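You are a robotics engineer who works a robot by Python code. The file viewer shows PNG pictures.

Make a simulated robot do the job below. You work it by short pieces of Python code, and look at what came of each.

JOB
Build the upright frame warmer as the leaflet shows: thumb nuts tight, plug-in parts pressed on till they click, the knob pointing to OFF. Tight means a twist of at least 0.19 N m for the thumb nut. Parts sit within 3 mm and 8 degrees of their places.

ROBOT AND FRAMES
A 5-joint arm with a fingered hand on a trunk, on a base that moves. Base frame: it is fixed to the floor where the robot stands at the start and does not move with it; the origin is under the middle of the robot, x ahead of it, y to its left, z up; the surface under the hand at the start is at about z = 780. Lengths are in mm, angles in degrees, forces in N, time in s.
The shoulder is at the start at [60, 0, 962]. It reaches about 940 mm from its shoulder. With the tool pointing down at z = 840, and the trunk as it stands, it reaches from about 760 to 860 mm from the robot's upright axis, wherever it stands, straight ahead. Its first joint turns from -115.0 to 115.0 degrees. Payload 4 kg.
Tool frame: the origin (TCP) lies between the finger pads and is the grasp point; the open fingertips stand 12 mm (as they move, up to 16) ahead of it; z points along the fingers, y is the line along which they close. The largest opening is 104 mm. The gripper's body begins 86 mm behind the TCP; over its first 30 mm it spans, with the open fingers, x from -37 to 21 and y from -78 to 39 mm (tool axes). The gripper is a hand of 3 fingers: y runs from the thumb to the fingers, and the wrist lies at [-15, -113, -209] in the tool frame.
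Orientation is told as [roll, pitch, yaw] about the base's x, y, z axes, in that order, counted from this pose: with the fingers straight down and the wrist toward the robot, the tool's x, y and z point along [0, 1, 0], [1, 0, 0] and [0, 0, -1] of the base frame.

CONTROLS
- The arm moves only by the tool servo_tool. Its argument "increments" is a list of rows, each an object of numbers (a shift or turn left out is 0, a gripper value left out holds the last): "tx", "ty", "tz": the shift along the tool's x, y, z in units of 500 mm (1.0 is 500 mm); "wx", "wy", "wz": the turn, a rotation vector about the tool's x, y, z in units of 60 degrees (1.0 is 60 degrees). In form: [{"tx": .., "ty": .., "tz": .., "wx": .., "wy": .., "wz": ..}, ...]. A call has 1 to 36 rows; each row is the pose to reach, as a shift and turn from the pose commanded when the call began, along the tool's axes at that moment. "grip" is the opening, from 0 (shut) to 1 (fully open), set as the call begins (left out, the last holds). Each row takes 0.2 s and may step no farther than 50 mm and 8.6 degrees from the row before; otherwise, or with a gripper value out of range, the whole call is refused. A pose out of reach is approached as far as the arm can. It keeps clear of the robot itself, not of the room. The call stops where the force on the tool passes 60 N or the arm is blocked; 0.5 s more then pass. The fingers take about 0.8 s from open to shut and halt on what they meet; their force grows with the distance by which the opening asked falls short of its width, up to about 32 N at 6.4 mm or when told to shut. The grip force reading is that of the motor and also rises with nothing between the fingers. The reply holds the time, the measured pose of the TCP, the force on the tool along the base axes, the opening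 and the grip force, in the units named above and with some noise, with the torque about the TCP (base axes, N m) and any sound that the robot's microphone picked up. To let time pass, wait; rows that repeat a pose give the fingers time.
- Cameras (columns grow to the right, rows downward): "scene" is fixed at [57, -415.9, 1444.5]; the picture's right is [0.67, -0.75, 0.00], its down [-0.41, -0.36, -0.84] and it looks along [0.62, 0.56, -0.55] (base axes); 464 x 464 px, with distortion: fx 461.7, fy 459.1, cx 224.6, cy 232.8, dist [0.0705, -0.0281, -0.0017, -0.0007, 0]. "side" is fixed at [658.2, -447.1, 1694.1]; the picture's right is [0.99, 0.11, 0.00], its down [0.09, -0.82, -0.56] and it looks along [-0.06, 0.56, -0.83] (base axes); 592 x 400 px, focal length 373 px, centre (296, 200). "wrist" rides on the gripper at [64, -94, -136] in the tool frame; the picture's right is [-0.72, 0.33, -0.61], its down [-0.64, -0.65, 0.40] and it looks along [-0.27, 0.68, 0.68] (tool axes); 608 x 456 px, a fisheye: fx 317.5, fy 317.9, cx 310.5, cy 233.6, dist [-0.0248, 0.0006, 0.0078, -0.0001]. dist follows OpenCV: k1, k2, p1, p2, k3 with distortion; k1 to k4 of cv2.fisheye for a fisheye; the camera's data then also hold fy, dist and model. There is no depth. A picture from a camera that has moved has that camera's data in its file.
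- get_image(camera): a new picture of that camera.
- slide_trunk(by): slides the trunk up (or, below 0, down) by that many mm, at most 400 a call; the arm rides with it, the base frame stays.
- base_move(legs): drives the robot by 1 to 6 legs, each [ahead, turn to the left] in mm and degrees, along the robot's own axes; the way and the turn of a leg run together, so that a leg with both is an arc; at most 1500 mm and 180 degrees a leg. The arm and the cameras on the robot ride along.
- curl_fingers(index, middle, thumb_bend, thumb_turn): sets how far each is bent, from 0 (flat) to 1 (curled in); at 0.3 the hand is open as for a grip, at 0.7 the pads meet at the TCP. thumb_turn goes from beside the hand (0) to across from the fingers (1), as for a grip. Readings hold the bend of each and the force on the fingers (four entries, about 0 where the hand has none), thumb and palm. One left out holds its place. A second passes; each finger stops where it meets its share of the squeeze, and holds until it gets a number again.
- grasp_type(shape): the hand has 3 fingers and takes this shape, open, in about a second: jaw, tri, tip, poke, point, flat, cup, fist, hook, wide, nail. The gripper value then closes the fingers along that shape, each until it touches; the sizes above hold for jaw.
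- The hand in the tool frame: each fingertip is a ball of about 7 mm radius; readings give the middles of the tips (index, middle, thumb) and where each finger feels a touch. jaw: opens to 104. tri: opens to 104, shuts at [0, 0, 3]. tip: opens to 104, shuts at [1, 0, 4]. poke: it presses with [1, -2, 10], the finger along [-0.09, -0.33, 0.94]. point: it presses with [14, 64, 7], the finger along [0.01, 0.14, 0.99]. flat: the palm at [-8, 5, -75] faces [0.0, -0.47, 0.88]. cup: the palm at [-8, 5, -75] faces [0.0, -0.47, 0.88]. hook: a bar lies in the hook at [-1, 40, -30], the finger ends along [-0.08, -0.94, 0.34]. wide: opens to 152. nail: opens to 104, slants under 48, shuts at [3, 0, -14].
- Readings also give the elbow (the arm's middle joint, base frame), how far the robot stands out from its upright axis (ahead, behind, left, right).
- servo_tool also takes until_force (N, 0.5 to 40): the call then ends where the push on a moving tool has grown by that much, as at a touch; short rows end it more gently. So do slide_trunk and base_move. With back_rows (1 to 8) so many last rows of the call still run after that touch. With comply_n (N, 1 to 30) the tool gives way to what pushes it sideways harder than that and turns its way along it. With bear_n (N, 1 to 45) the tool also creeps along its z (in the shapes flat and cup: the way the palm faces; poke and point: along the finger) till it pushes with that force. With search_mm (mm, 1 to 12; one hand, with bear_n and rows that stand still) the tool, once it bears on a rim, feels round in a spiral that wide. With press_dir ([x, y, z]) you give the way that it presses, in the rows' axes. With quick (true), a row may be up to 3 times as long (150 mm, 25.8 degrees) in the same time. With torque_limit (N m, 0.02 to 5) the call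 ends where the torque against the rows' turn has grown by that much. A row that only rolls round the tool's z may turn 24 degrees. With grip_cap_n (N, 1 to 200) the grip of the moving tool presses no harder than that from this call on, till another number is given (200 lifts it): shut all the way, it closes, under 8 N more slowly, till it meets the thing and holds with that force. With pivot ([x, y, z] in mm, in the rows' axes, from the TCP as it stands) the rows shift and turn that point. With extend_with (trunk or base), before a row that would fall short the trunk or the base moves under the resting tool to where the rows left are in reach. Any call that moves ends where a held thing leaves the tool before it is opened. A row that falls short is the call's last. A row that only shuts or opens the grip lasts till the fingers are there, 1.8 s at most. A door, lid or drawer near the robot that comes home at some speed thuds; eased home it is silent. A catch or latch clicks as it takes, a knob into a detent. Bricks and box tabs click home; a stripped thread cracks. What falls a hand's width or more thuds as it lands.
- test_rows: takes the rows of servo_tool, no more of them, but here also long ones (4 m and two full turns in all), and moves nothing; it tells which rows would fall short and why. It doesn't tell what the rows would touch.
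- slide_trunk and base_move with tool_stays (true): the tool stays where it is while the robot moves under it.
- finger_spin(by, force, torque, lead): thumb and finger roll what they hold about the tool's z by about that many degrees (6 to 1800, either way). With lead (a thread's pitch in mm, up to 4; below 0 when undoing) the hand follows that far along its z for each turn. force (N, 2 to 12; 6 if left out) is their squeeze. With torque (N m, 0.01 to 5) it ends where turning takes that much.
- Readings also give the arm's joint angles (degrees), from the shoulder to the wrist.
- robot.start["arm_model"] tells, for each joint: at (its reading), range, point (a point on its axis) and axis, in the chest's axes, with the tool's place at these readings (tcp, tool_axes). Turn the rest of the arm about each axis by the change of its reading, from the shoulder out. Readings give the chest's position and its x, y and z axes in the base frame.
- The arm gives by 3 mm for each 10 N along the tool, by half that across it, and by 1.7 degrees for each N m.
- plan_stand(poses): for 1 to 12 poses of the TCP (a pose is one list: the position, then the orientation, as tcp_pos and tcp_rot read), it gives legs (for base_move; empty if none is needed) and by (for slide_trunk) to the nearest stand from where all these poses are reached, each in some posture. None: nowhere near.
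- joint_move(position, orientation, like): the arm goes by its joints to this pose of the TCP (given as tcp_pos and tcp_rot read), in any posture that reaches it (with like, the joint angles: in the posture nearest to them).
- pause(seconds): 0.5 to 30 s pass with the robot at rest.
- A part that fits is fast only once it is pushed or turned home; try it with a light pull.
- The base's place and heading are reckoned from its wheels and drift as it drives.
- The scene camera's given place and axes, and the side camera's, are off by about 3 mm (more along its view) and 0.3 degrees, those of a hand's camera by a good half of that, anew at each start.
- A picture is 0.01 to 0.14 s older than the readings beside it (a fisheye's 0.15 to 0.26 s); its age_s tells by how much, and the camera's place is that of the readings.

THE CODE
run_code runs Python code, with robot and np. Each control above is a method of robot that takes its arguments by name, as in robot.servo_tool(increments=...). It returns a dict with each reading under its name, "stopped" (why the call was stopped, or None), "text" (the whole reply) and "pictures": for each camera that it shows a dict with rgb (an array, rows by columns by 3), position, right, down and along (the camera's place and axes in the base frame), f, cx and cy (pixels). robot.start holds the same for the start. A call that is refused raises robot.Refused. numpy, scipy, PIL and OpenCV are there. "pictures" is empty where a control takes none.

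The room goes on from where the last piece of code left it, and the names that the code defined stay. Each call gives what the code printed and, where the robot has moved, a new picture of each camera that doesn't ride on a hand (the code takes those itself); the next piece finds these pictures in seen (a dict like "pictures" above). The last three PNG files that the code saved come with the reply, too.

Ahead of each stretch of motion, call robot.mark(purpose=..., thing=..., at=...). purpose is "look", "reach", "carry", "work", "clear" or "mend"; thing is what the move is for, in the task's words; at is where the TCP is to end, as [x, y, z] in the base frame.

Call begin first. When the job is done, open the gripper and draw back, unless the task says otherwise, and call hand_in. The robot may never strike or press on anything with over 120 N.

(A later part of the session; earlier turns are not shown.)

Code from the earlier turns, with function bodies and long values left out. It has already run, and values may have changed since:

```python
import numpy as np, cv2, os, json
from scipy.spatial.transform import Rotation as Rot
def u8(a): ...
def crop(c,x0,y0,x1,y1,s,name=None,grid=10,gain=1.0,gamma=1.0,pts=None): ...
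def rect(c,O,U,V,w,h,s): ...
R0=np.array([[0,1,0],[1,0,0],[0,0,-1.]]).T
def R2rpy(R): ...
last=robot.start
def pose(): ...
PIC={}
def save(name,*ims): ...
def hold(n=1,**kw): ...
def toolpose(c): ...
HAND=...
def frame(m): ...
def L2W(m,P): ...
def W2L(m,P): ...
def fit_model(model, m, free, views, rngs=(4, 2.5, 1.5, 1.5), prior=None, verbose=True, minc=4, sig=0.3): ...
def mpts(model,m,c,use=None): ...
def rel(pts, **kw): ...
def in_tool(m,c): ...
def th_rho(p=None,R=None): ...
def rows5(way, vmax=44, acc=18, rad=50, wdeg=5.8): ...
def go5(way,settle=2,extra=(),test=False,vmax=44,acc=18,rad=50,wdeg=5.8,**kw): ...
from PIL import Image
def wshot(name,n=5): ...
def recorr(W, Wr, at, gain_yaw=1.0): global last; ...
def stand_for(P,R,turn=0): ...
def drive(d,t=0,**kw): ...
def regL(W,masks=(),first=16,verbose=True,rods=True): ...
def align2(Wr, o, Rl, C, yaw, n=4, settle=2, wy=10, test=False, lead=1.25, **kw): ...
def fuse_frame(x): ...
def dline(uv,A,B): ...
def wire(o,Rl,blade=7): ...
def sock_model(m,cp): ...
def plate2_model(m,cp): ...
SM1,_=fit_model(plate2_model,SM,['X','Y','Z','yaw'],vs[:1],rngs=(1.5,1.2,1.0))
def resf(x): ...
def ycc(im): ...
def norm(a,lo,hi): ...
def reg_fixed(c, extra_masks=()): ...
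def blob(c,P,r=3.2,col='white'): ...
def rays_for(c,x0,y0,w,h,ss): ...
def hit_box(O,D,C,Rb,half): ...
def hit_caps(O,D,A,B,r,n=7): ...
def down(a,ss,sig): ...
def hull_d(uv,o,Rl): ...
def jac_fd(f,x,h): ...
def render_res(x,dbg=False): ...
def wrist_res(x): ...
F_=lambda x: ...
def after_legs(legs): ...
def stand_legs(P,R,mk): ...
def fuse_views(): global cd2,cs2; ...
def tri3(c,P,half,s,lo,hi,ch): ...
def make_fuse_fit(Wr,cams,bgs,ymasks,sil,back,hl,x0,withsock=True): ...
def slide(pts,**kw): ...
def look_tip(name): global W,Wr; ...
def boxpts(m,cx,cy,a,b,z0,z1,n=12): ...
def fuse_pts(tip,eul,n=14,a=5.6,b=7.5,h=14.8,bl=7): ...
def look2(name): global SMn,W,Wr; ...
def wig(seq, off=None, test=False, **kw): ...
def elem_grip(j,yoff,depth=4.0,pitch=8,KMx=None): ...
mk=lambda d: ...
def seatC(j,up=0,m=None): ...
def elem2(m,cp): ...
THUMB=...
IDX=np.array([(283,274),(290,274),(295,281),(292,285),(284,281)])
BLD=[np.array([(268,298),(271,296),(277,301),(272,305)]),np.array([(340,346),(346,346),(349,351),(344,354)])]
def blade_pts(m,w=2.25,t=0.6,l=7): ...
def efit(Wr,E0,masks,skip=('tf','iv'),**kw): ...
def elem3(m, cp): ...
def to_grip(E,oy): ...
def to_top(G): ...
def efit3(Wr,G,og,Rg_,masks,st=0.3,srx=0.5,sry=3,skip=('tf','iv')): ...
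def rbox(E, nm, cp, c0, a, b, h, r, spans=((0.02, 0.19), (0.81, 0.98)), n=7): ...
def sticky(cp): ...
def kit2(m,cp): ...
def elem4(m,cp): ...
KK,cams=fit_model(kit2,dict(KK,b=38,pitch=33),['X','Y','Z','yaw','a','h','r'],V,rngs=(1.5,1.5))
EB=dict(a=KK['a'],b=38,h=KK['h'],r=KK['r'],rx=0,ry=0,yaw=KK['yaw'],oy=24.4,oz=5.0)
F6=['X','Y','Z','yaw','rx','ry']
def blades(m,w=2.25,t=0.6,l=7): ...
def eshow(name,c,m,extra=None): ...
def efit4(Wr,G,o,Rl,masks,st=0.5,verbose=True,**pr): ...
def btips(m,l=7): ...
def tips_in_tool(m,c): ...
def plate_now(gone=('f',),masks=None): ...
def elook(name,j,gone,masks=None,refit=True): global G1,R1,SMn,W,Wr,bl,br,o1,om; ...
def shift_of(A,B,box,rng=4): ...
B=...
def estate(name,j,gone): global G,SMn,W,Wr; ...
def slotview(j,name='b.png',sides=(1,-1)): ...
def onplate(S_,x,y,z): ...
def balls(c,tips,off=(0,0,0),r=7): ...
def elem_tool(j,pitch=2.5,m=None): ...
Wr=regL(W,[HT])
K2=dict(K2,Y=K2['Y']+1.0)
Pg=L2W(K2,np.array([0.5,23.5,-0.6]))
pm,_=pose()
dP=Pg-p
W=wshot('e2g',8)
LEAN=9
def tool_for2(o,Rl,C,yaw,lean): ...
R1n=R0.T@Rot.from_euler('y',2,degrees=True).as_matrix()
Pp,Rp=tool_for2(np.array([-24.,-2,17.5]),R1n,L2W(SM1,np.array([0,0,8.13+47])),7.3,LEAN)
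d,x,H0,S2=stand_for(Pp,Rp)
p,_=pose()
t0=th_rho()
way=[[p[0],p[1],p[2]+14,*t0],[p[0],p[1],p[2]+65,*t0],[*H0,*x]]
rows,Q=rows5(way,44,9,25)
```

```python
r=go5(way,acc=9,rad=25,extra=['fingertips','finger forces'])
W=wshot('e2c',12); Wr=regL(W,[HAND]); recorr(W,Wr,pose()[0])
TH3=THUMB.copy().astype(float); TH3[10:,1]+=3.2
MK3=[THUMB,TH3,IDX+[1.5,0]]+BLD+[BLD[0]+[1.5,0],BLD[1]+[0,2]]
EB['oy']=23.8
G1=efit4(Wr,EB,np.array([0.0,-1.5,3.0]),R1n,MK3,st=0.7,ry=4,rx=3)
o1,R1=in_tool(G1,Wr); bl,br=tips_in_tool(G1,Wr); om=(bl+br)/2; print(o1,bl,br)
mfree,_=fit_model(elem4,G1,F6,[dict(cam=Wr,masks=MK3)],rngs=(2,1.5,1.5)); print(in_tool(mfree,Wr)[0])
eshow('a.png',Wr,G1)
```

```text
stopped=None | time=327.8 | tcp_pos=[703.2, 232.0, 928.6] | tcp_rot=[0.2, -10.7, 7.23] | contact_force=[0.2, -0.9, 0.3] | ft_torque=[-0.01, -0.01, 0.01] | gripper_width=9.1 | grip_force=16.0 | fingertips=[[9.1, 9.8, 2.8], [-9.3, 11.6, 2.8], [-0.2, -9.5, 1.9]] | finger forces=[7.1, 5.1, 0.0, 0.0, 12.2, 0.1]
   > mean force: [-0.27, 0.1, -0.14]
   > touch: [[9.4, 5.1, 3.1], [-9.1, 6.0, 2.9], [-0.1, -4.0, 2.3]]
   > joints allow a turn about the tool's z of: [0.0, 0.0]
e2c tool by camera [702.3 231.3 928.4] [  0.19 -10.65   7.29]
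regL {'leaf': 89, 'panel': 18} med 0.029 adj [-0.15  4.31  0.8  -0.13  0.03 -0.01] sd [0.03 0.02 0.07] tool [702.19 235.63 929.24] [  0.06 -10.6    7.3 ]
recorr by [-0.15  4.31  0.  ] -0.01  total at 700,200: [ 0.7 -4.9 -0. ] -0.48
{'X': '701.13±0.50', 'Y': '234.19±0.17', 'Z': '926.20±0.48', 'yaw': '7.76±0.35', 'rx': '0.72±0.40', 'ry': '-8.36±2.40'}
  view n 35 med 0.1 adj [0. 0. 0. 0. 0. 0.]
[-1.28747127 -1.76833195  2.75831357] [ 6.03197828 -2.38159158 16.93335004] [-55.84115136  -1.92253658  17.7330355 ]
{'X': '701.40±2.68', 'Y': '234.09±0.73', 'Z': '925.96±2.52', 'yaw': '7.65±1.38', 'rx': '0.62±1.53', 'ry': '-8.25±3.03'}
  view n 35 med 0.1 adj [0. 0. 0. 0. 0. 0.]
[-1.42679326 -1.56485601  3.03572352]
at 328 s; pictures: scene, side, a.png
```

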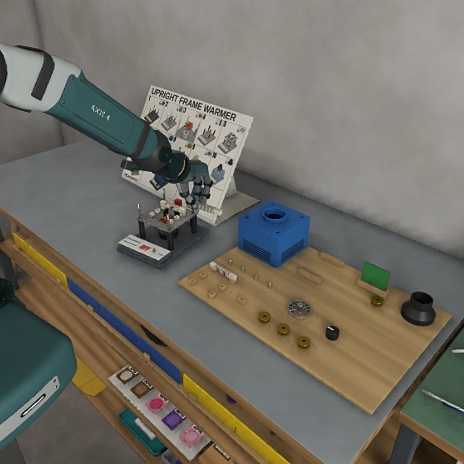

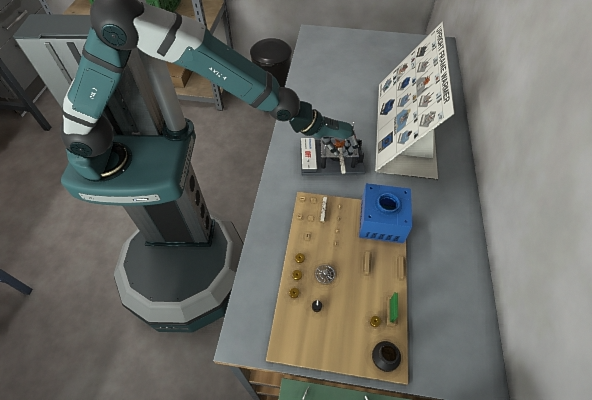

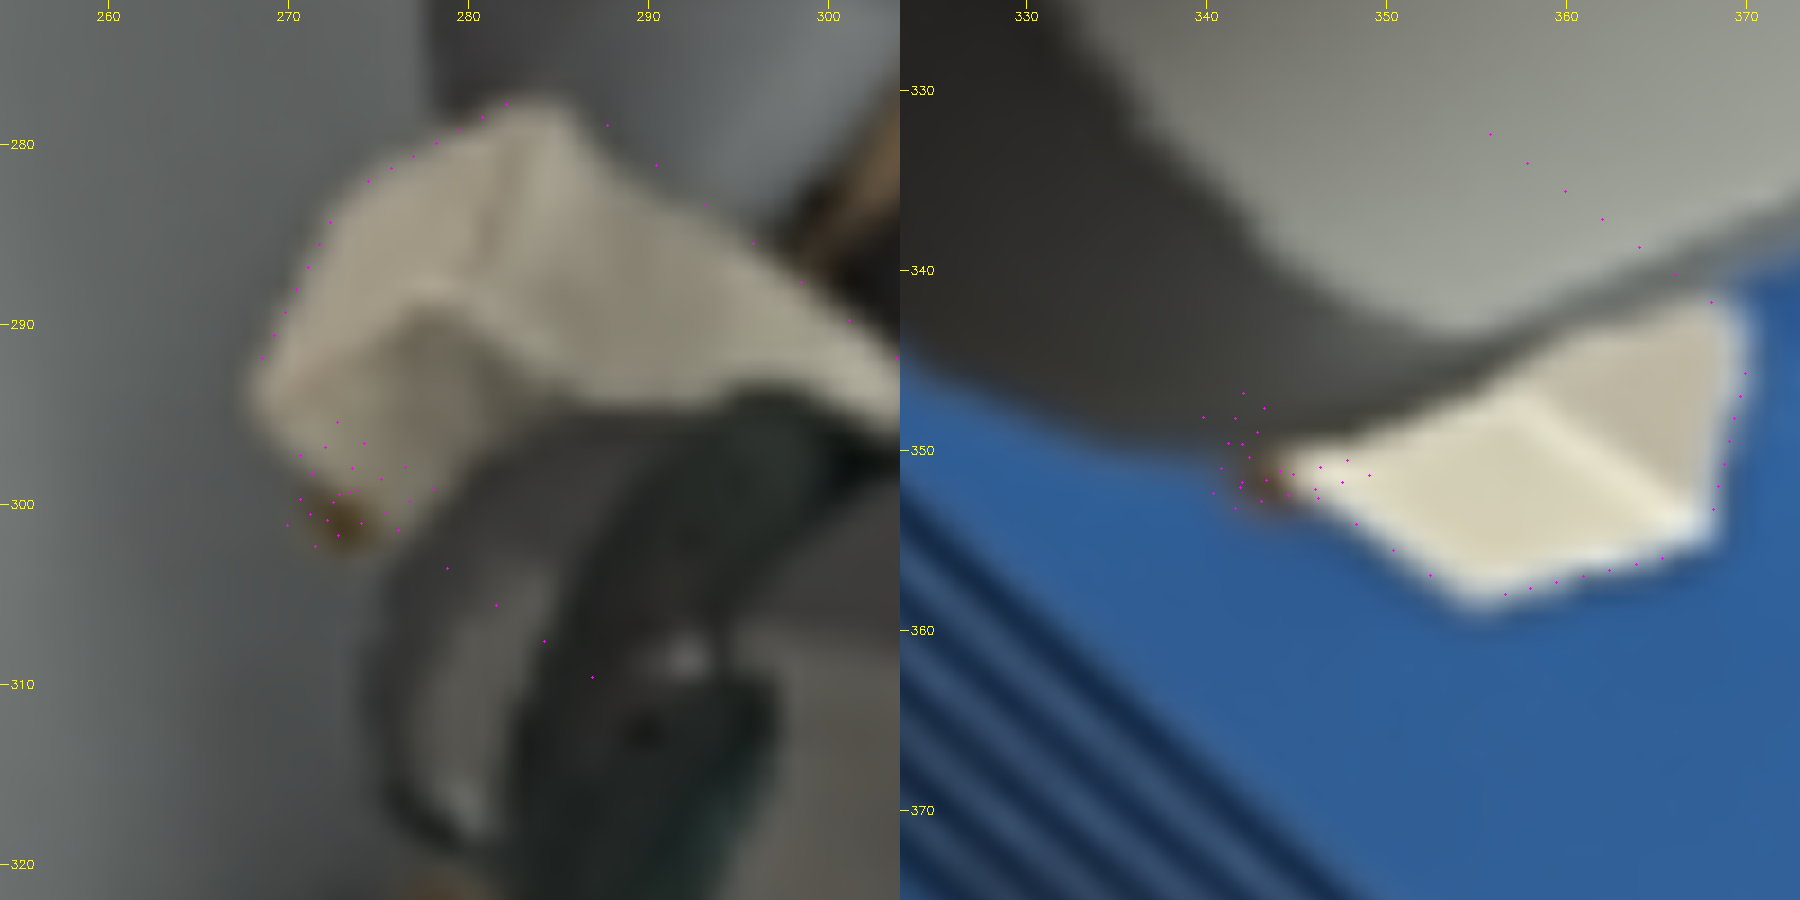

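```python
Pp,Rp=tool_for2(om,R1,L2W(SM1,np.array([0,0,8.13+47])),7.1,LEAN)
d,x,H0,S2=stand_for(Pp,Rp); print(Pp,R2rpy(Rp),d,x,H0)
r=drive(d)
W=wshot('e2d',10); Wr=regL(W,[HAND]); recorr(W,Wr,pose()[0])
G1=efit4(Wr,EB,o1,R1,MK3,st=0.3,ry=2,rx=1.5); o1,R1=in_tool(G1,Wr); bl,br=tips_in_tool(G1,Wr); om=(bl+br)/2; print(o1,bl,br)
SMn=plate_now(('f','e1'))
RL=Rot.from_euler('y',LEAN,degrees=True).as_matrix()
align2(Wr,om,R1@RL,L2W(SMn,np.array([0.2,0,8.13+3])),SMn['yaw'],test=True)
Image.fromarray(u8(W['rgb'])).resize((1216,912)).save('c.png')
```

```text
[693.83882087 366.01419046 926.83528885] [ -0.65594607 -11.24847722   6.6666239 ] -146.04926095423116 [48.25241929 -0.86233358] [706.44487143 220.50998394 926.83528885]
stopped=None | time=329.4 | tcp_pos=[690.4, 382.2, 928.4] | tcp_rot=[0.0, -11.0, 7.52] | contact_force=[0.5, 0.4, -0.2] | ft_torque=[-0.03, 0.0, -0.01] | gripper_width=8.8 | grip_force=16.2 | robot x, y, heading=[55.6, 341.5, -84.2]
   > touch: [[9.2, 4.5, 2.4], [-9.1, 6.2, 2.9], [-0.1, -4.6, 2.3]]
shoulder [  65.2  283.1 1032.1]
e2d tool by camera [688.3 379.9 928.3] [ -0.02 -10.96   7.46]
regL {'leaf': 115, 'panel': 10} med 0.027 adj [ 0.85 -1.12 -0.02  0.    0.03 -0.02] sd [0.02 0.03 0.07] tool [689.15 378.81 928.28] [ -0.01 -10.93   7.44]
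recorr by [ 0.84 -1.12  0.  ] -0.02  total at 700,200: [ 1.5 -6.  -0. ] -0.5
{'X': '688.00±0.25', 'Y': '377.37±0.12', 'Z': '925.08±0.24', 'yaw': '9.65±0.27', 'rx': '1.67±0.31', 'ry': '-8.96±1.66'}
  view n 33 med 0.13 adj [0. 0. 0. 0. 0. 0.]
[-1.27764703 -1.91320281  2.88845811] [ 6.35750182 -2.68365265 16.888208  ] [-55.439033    -0.40824064  19.15650801]
plate [ 0.55 -0.77  0.  ] 6.85
aim: th,rho [48.04  2.39] part [ 3.36 -0.04  6.88] shift [  5.92 -14.48 -43.88]
at 329 s; pictures: scene, side, c.png
```

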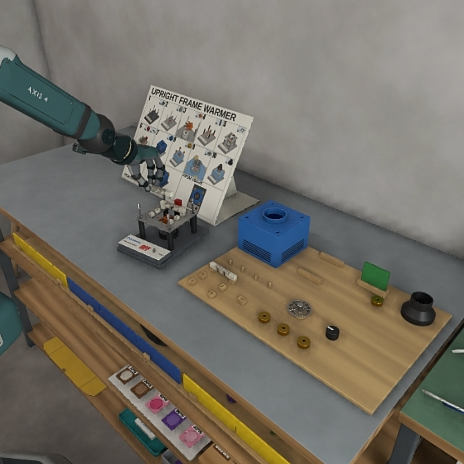

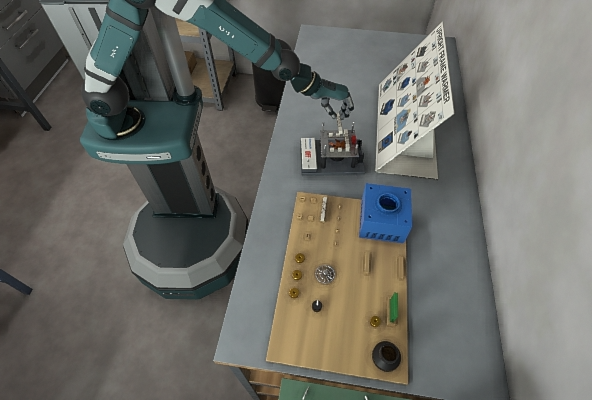

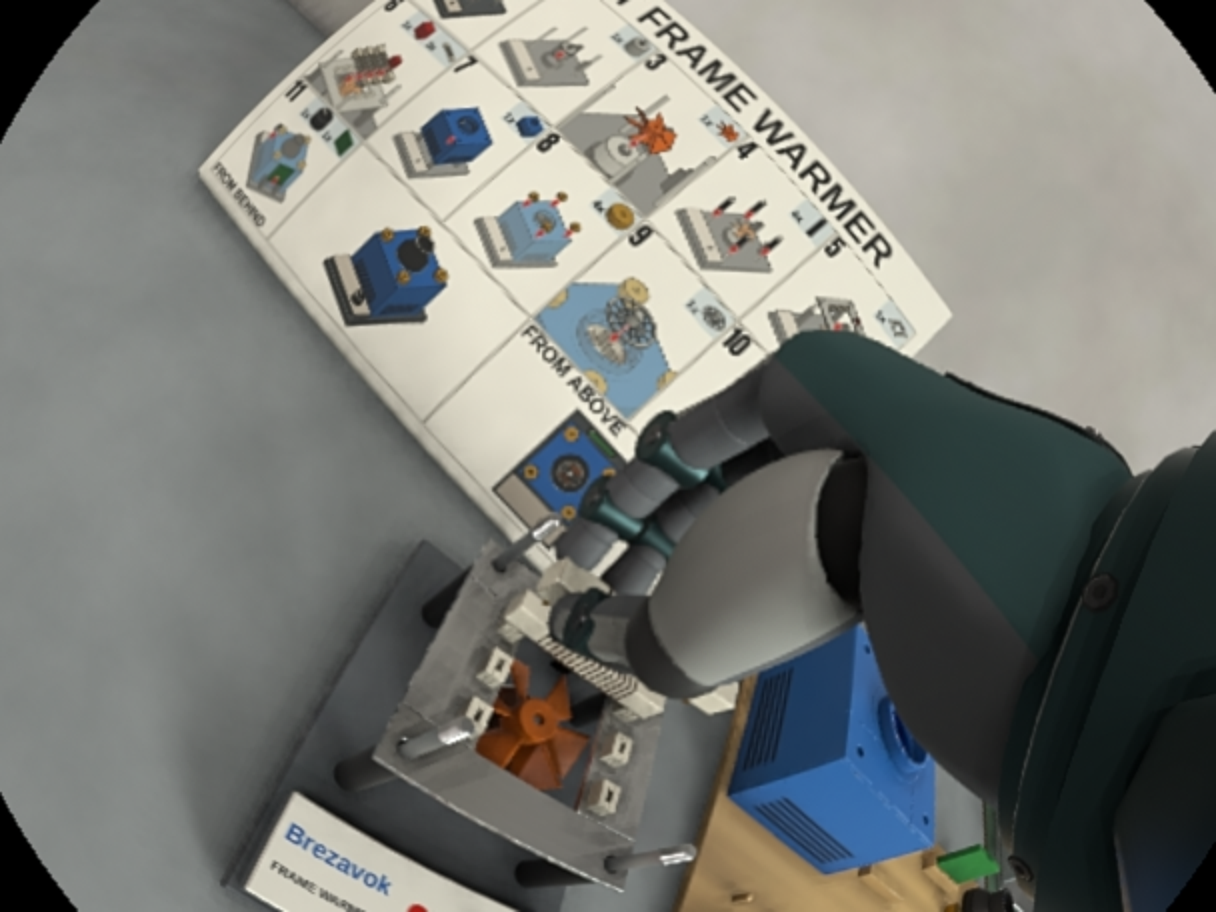

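```python
eshow('a.png',Wr,G1)
save('b.png',crop(PIC['e2c'],255,255,385,375,7),crop(W,255,255,385,375,7))
print({n:shift_of(PIC['e2c'],W,b) for n,b in B.items()},last['fingertips'],last['finger forces'])
```

```text
{'idx_dip': (-0.5, 0.0), 'idx_pip': (-0.375, -0.25), 'mid_dip': (-0.125, -0.25), 'thumb': (-0.5, 0.125), 'thumbbase': (0.0, -0.875), 'palm': (-0.125, 0.25)} [[9.1, 9.8, 2.8], [-9.3, 11.6, 2.8], [-0.2, -9.5, 1.9]] [7.0, 4.9, 0.1, 0.0, 11.9, 0.0]
at 329 s; pictures: a.png, b.png
```

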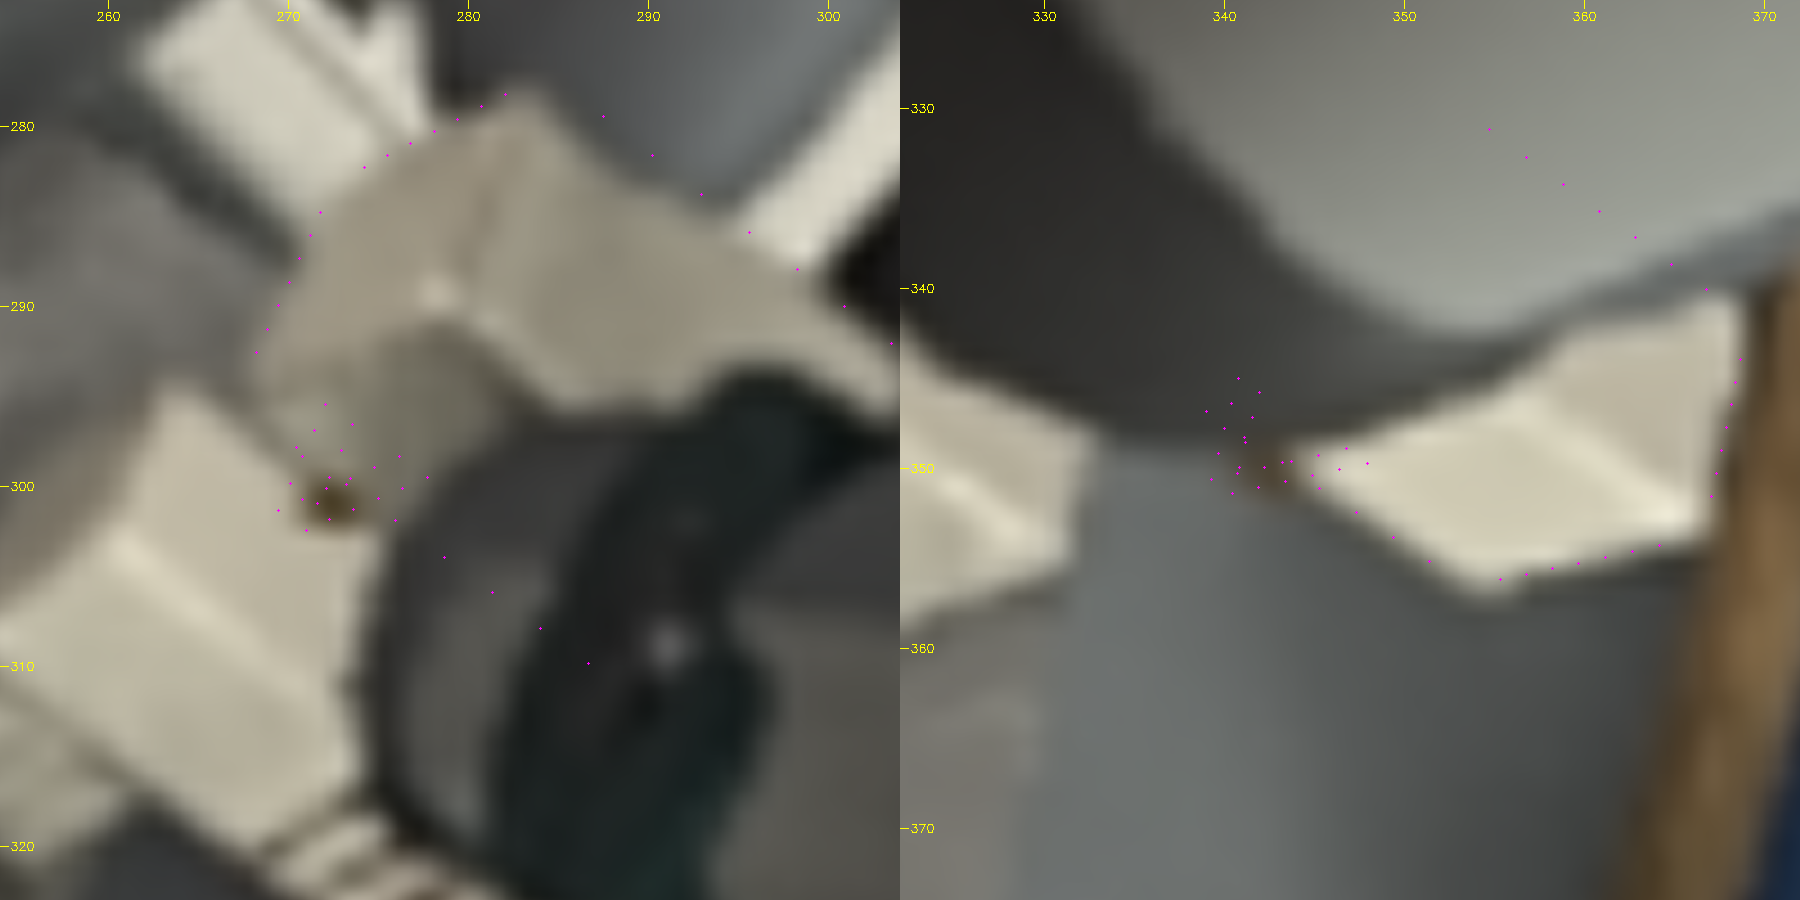

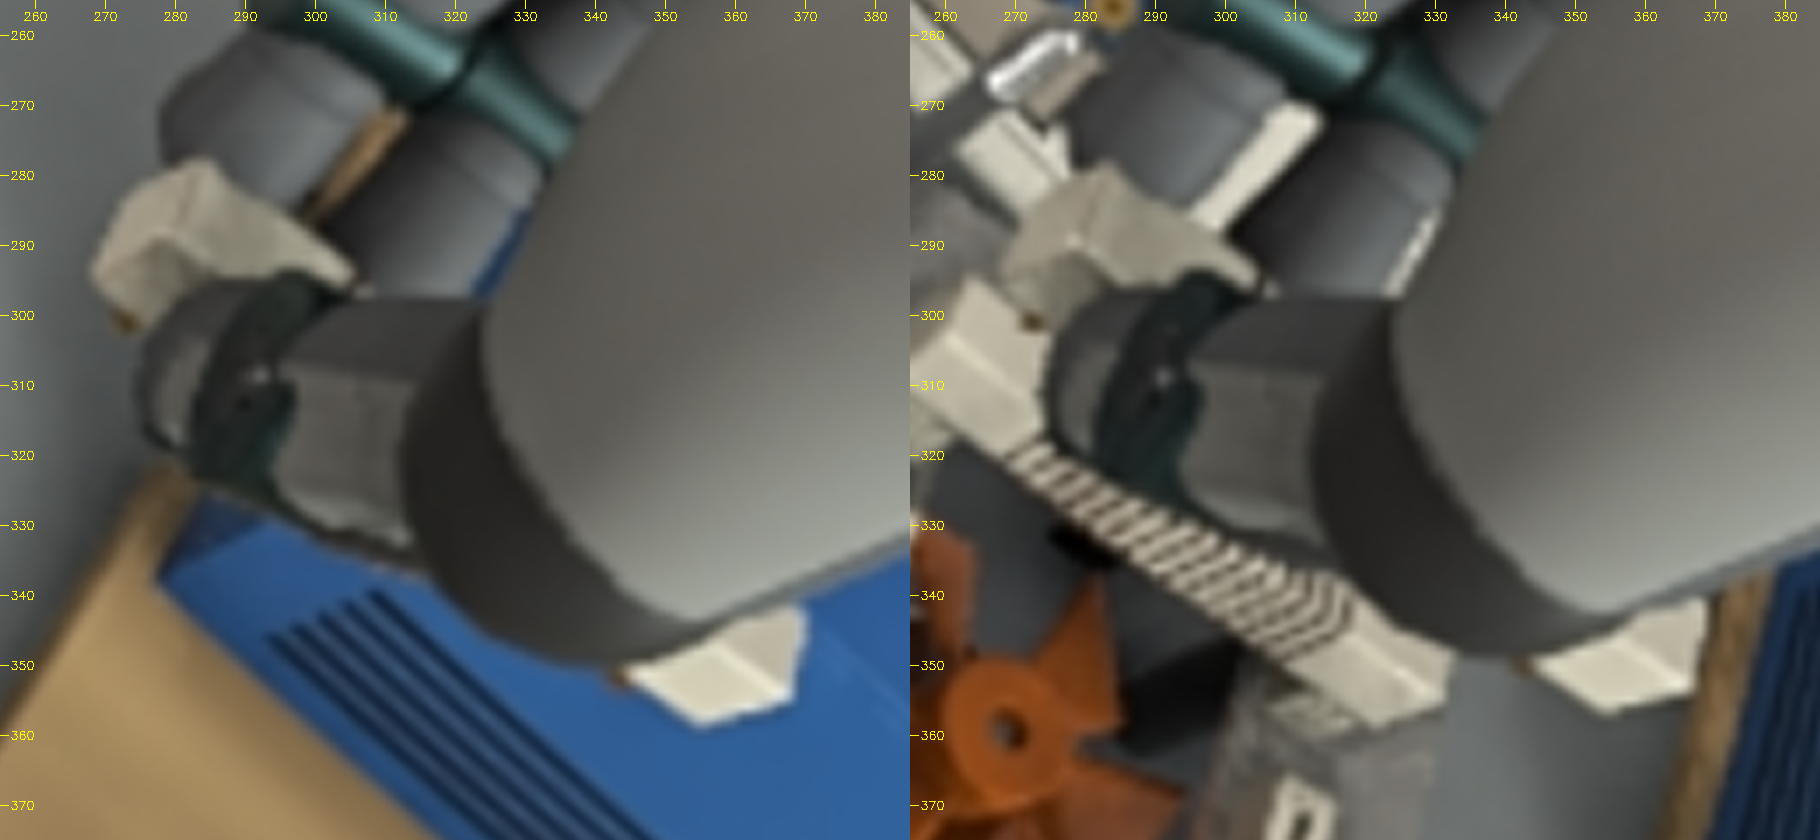

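```python
r=align2(Wr,br,R1@RL,L2W(SMn,np.array([0.1,-30.94+0.2,8.13+2.7])),SMn['yaw']+0.4,n=7,lead=1.5)
def slotview2(j,G,name='b.png'):
    ims=[]; _,Rz=frame(SMn); cp=W2L(SMn,Wr['position']); BP=W2L(SMn,blades(G)); BP=cp+(BP-cp)*((8.13-cp[2])/(BP[:,2]-cp[2]))[:,None]
    for s in (1,-1):
        O=np.array([23*j+8,s*30.94+7,8.13])
        im=u8(np.clip(rect(Wr,L2W(SMn,O),-Rz[:,1],-Rz[:,0],16,16,50)*1.4,0,255)).copy()
        cv2.rectangle(im,(int((7-1.15)*50),int((8-2.6)*50)),(int((7+1.15)*50),int((8+2.6)*50)),(0,255,255),1)
        cv2.rectangle(im,(int((7-4.23)*50),int((8-5.67)*50)),(int((7+4.23)*50),int((8+5.67)*50)),(255,0,255),1)
        for q in BP: cv2.circle(im,(int((O[1]-q[1])*50),int((O[0]-q[0])*50)),2,(255,255,0),-1)
        ims.append(im)
    save(name,*ims)
def elook2(name,j,gone,st=0.3):
    global W,Wr,SMn,G1,o1,R1,bl,br,om
    W=wshot(name,12); Wr=regL(W,[HAND],first=8,verbose=False); SMn=plate_now(gone)
    G1=efit4(Wr,EB,o1,R1,MK3,st=st,ry=2,rx=1.5,verbose=False); o1,R1=in_tool(G1,Wr); bl,br=tips_in_tool(G1,Wr); om=(bl+br)/2
    e=[W2L(SMn,b)-[23*j,s*30.94,8.13] for b,s in zip(btips(G1),(1,-1))]
    print('grip in tool',o1.round(2),'tool on plate',W2L(SMn,toolpose(Wr)[0]).round(2),'rx,ry,yaw',round(G1['rx'],2),round(G1['ry'],2),round(G1['yaw']-SMn['yaw'],2),'\nblade off its slot: left',e[0].round(2),'right',e[1].round(2))
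    save('a.png',crop(Wr,235,255,385,375,10,gain=1.2,pts=mpts(elem4,G1,Wr))); slotview2(j,G1); return e
e=elook2('e2p',0,('f','e1','e0'))
```

```text
aim: th,rho [48.05  1.88] part [ 2.97 -0.06  7.28] shift [  5.38 -14.27 -42.73]
stopped=None | time=331.3 | tcp_pos=[696.5, 365.8, 884.2] | tcp_rot=[1.2, -11.3, 4.8] | contact_force=[0.1, -0.8, -0.6] | ft_torque=[0.01, -0.01, 0.0] | gripper_width=8.7 | grip_force=16.1
   > mean force: [0.06, -0.04, -0.07]
   > touch: [[8.0, 4.8, 3.3], [-9.6, 5.0, 3.2], [0.1, -5.2, 1.7]]
   > joints allow a turn about the tool's z of: [0.0, 0.0]
e2p tool by camera [695.7 363.2 886.7] [  1.31 -11.12   4.76]
plate [ 0.38 -0.69  0.  ] 6.97
grip in tool [-1.54 -2.09  2.93] tool on plate [-1.03 25.62 31.07] rx,ry,yaw 2.46 -9.0 -2.27 
blade off its slot: left [-0.08  0.9   5.85] right [-2.1   0.99  3.23]
at 331 s; pictures: scene, side, a.png, b.png
```

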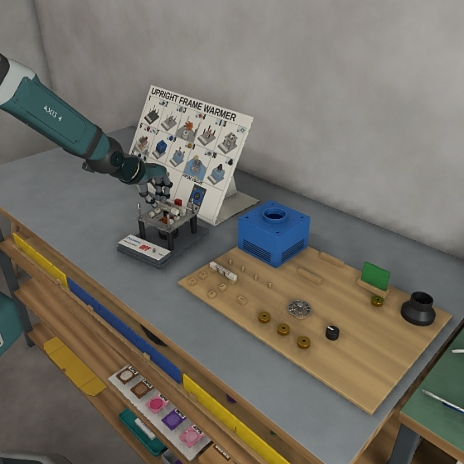

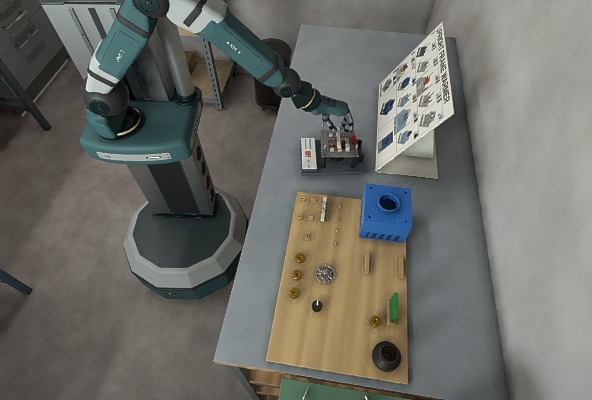

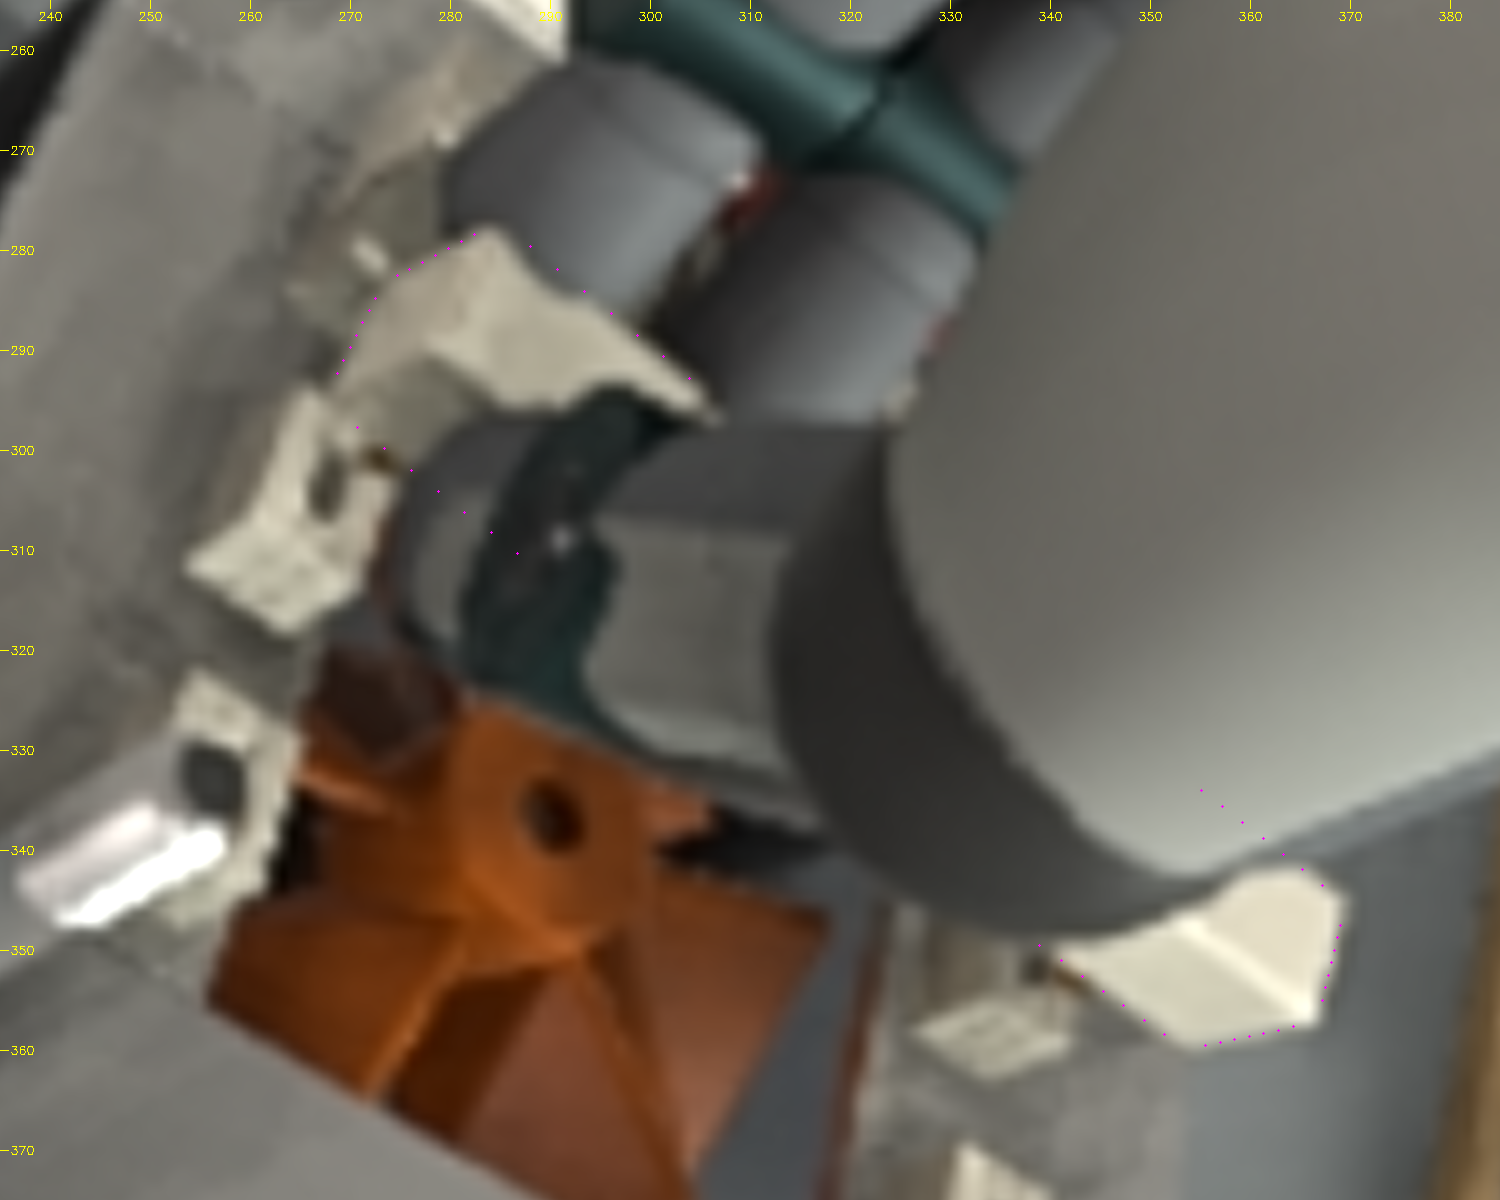

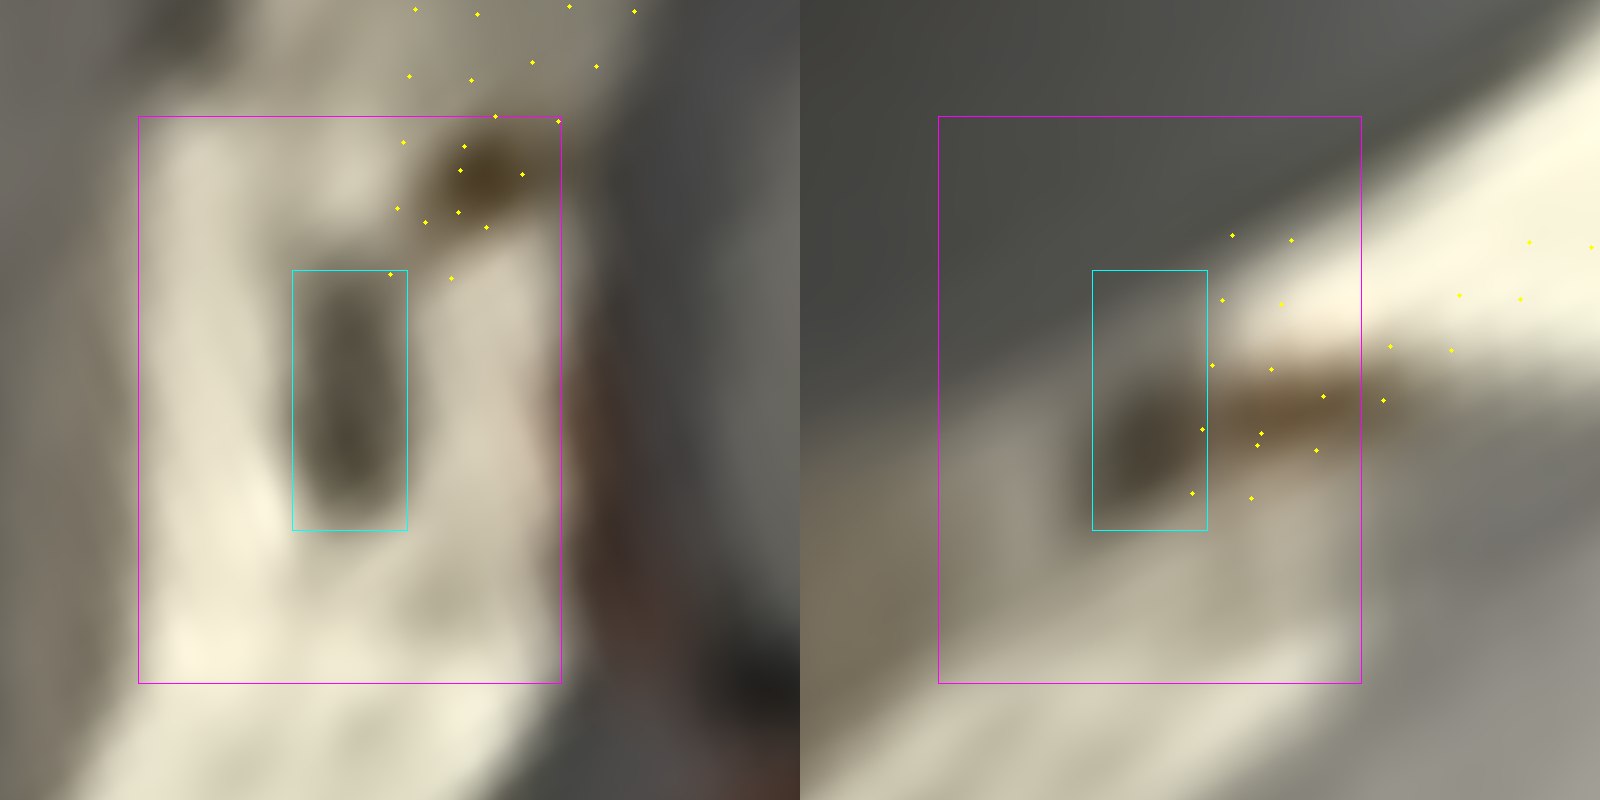

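```python
r=align2(Wr,om,R1@RL,L2W(SMn,np.array([0.2,0.1,8.13+2.3])),SMn['yaw']-0.1,n=5,lead=1.2)
e=elook2('e2q',0,('f','e1','e0'))
```

```text
aim: th,rho [48.3  -0.86] part [ 0.56 -0.01  6.87] shift [ 0.55 -0.2  -3.06]
stopped=None | time=332.8 | tcp_pos=[697.6, 365.0, 882.2] | tcp_rot=[-0.5, -11.1, 6.8] | contact_force=[-0.3, 0.4, -1.0] | ft_torque=[-0.02, -0.01, 0.01] | gripper_width=8.7 | grip_force=16.0
   > mean force: [-0.12, -0.01, -0.42]
   > touch: [[7.8, 5.4, 3.4], [-9.3, 5.3, 3.1], [0.1, -4.7, 2.4]]
   > joints allow a turn about the tool's z of: [0.0, 0.0]
e2q tool by camera [696.8 364.7 882.5] [ -0.48 -11.03   6.73]
plate [ 0.44 -0.51  0.  ] 7.07
grip in tool [-1.57 -2.13  2.96] tool on plate [ 0.12 25.44 28.02] rx,ry,yaw 0.85 -8.81 -0.46 
blade off its slot: left [0.81 0.24 2.59] right [0.45 0.24 1.69]
at 333 s; pictures: scene, side, a.png, b.png
```

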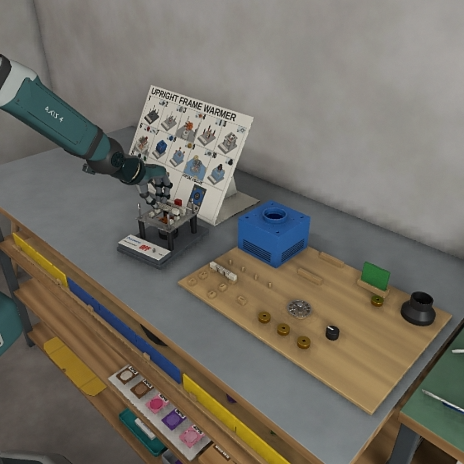

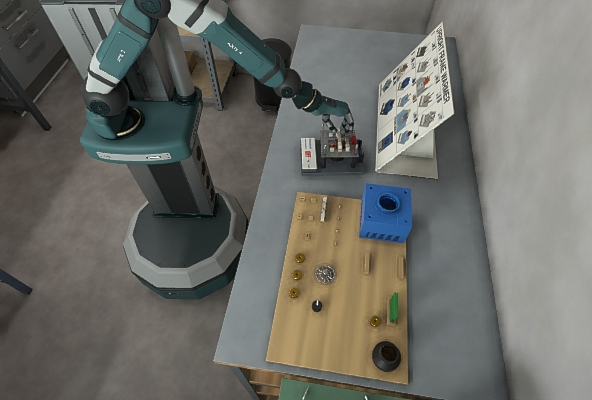

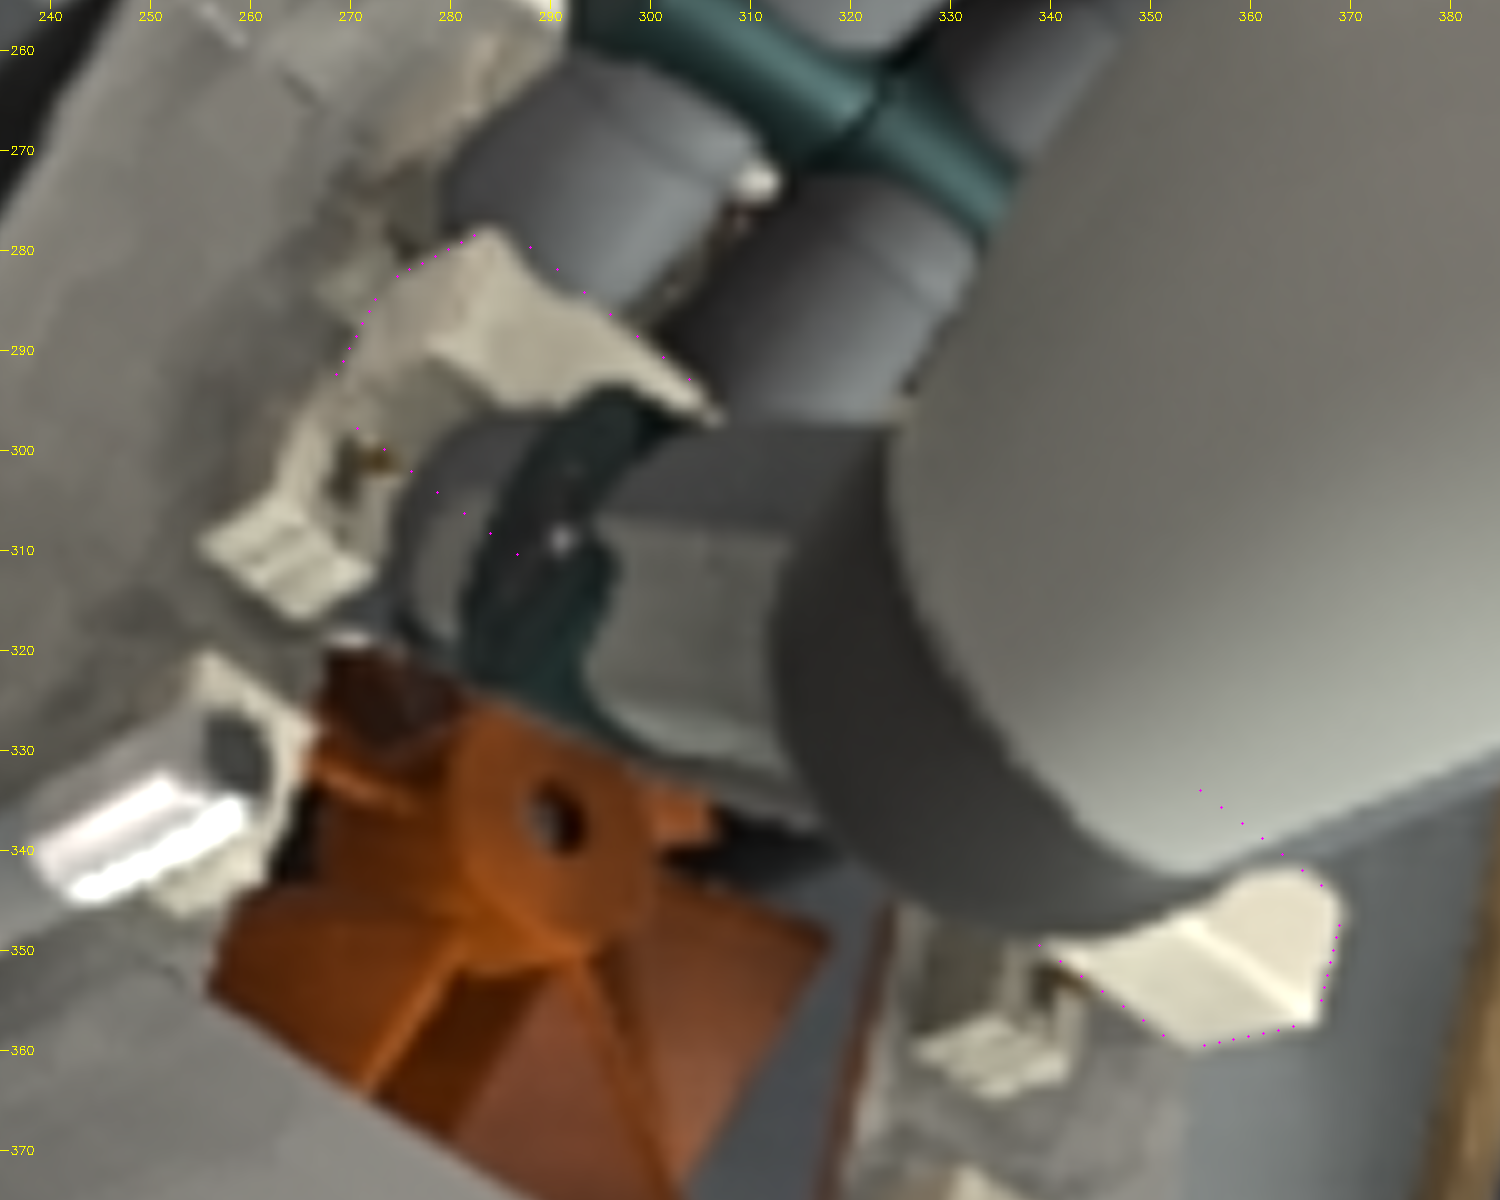

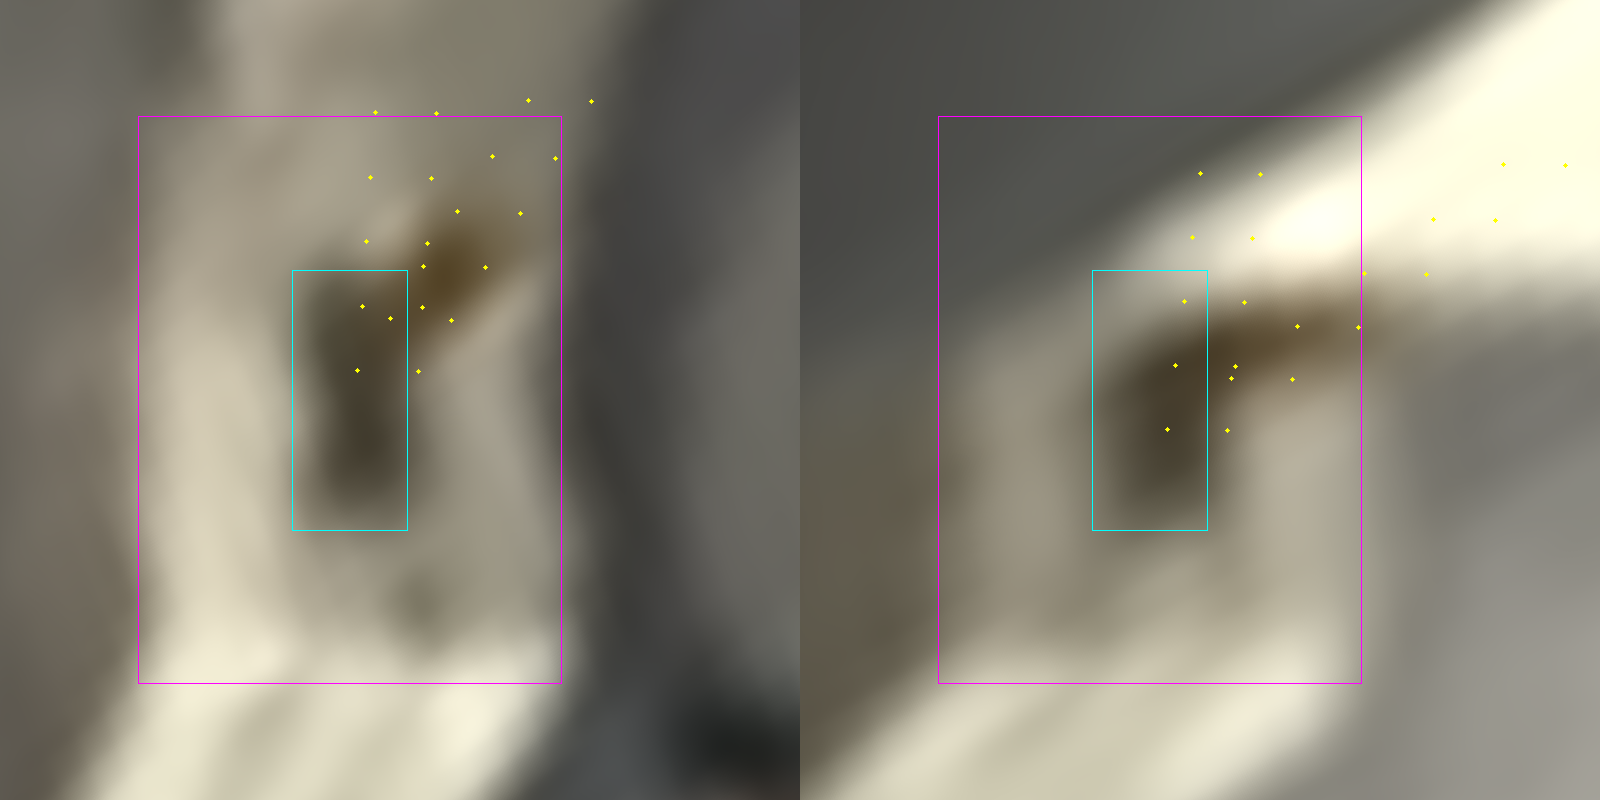

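```python
robot.mark(purpose='work',thing='heater element',at=[697,365,876])
r=slide([(-0.3,-0.2,-0.6)]+[(-0.4,-0.25,-z) for z in np.arange(1.4,7.1,0.8)]+[(-0.4,-0.25,-7.0)],until_force=3.5,extra=['finger forces'])
e=elook2('e2r',0,('f','e1','e0'))
```

```text
stopped=None | time=335.3 | tcp_pos=[697.1, 365.2, 876.3] | tcp_rot=[-0.5, -11.0, 6.8] | contact_force=[0.7, 2.0, 2.5] | ft_torque=[-0.04, 0.01, 0.01] | gripper_width=9.3 | grip_force=16.4 | finger forces=[7.9, 5.4, 0.0, 0.1, 12.5, 0.1]
   > touch: [[7.0, 5.6, 3.4], [-9.1, 6.0, 2.7], [0.2, -3.1, 3.1]]
   > joints allow a turn about the tool's z of: [0.0, 0.0]
e2r tool by camera [695.5 365.7 875.9] [ -0.51 -11.05   6.77]
plate [ 0.14 -0.72  0.  ] 7.53
grip in tool [-1.53 -1.9   2.8 ] tool on plate [-0.59 25.66 22.2 ] rx,ry,yaw -0.7 -8.82 0.12 
blade off its slot: left [ 0.24  0.15 -3.22] right [ 0.26  0.15 -2.47]
at 335 s; pictures: scene, side, a.png, b.png
```

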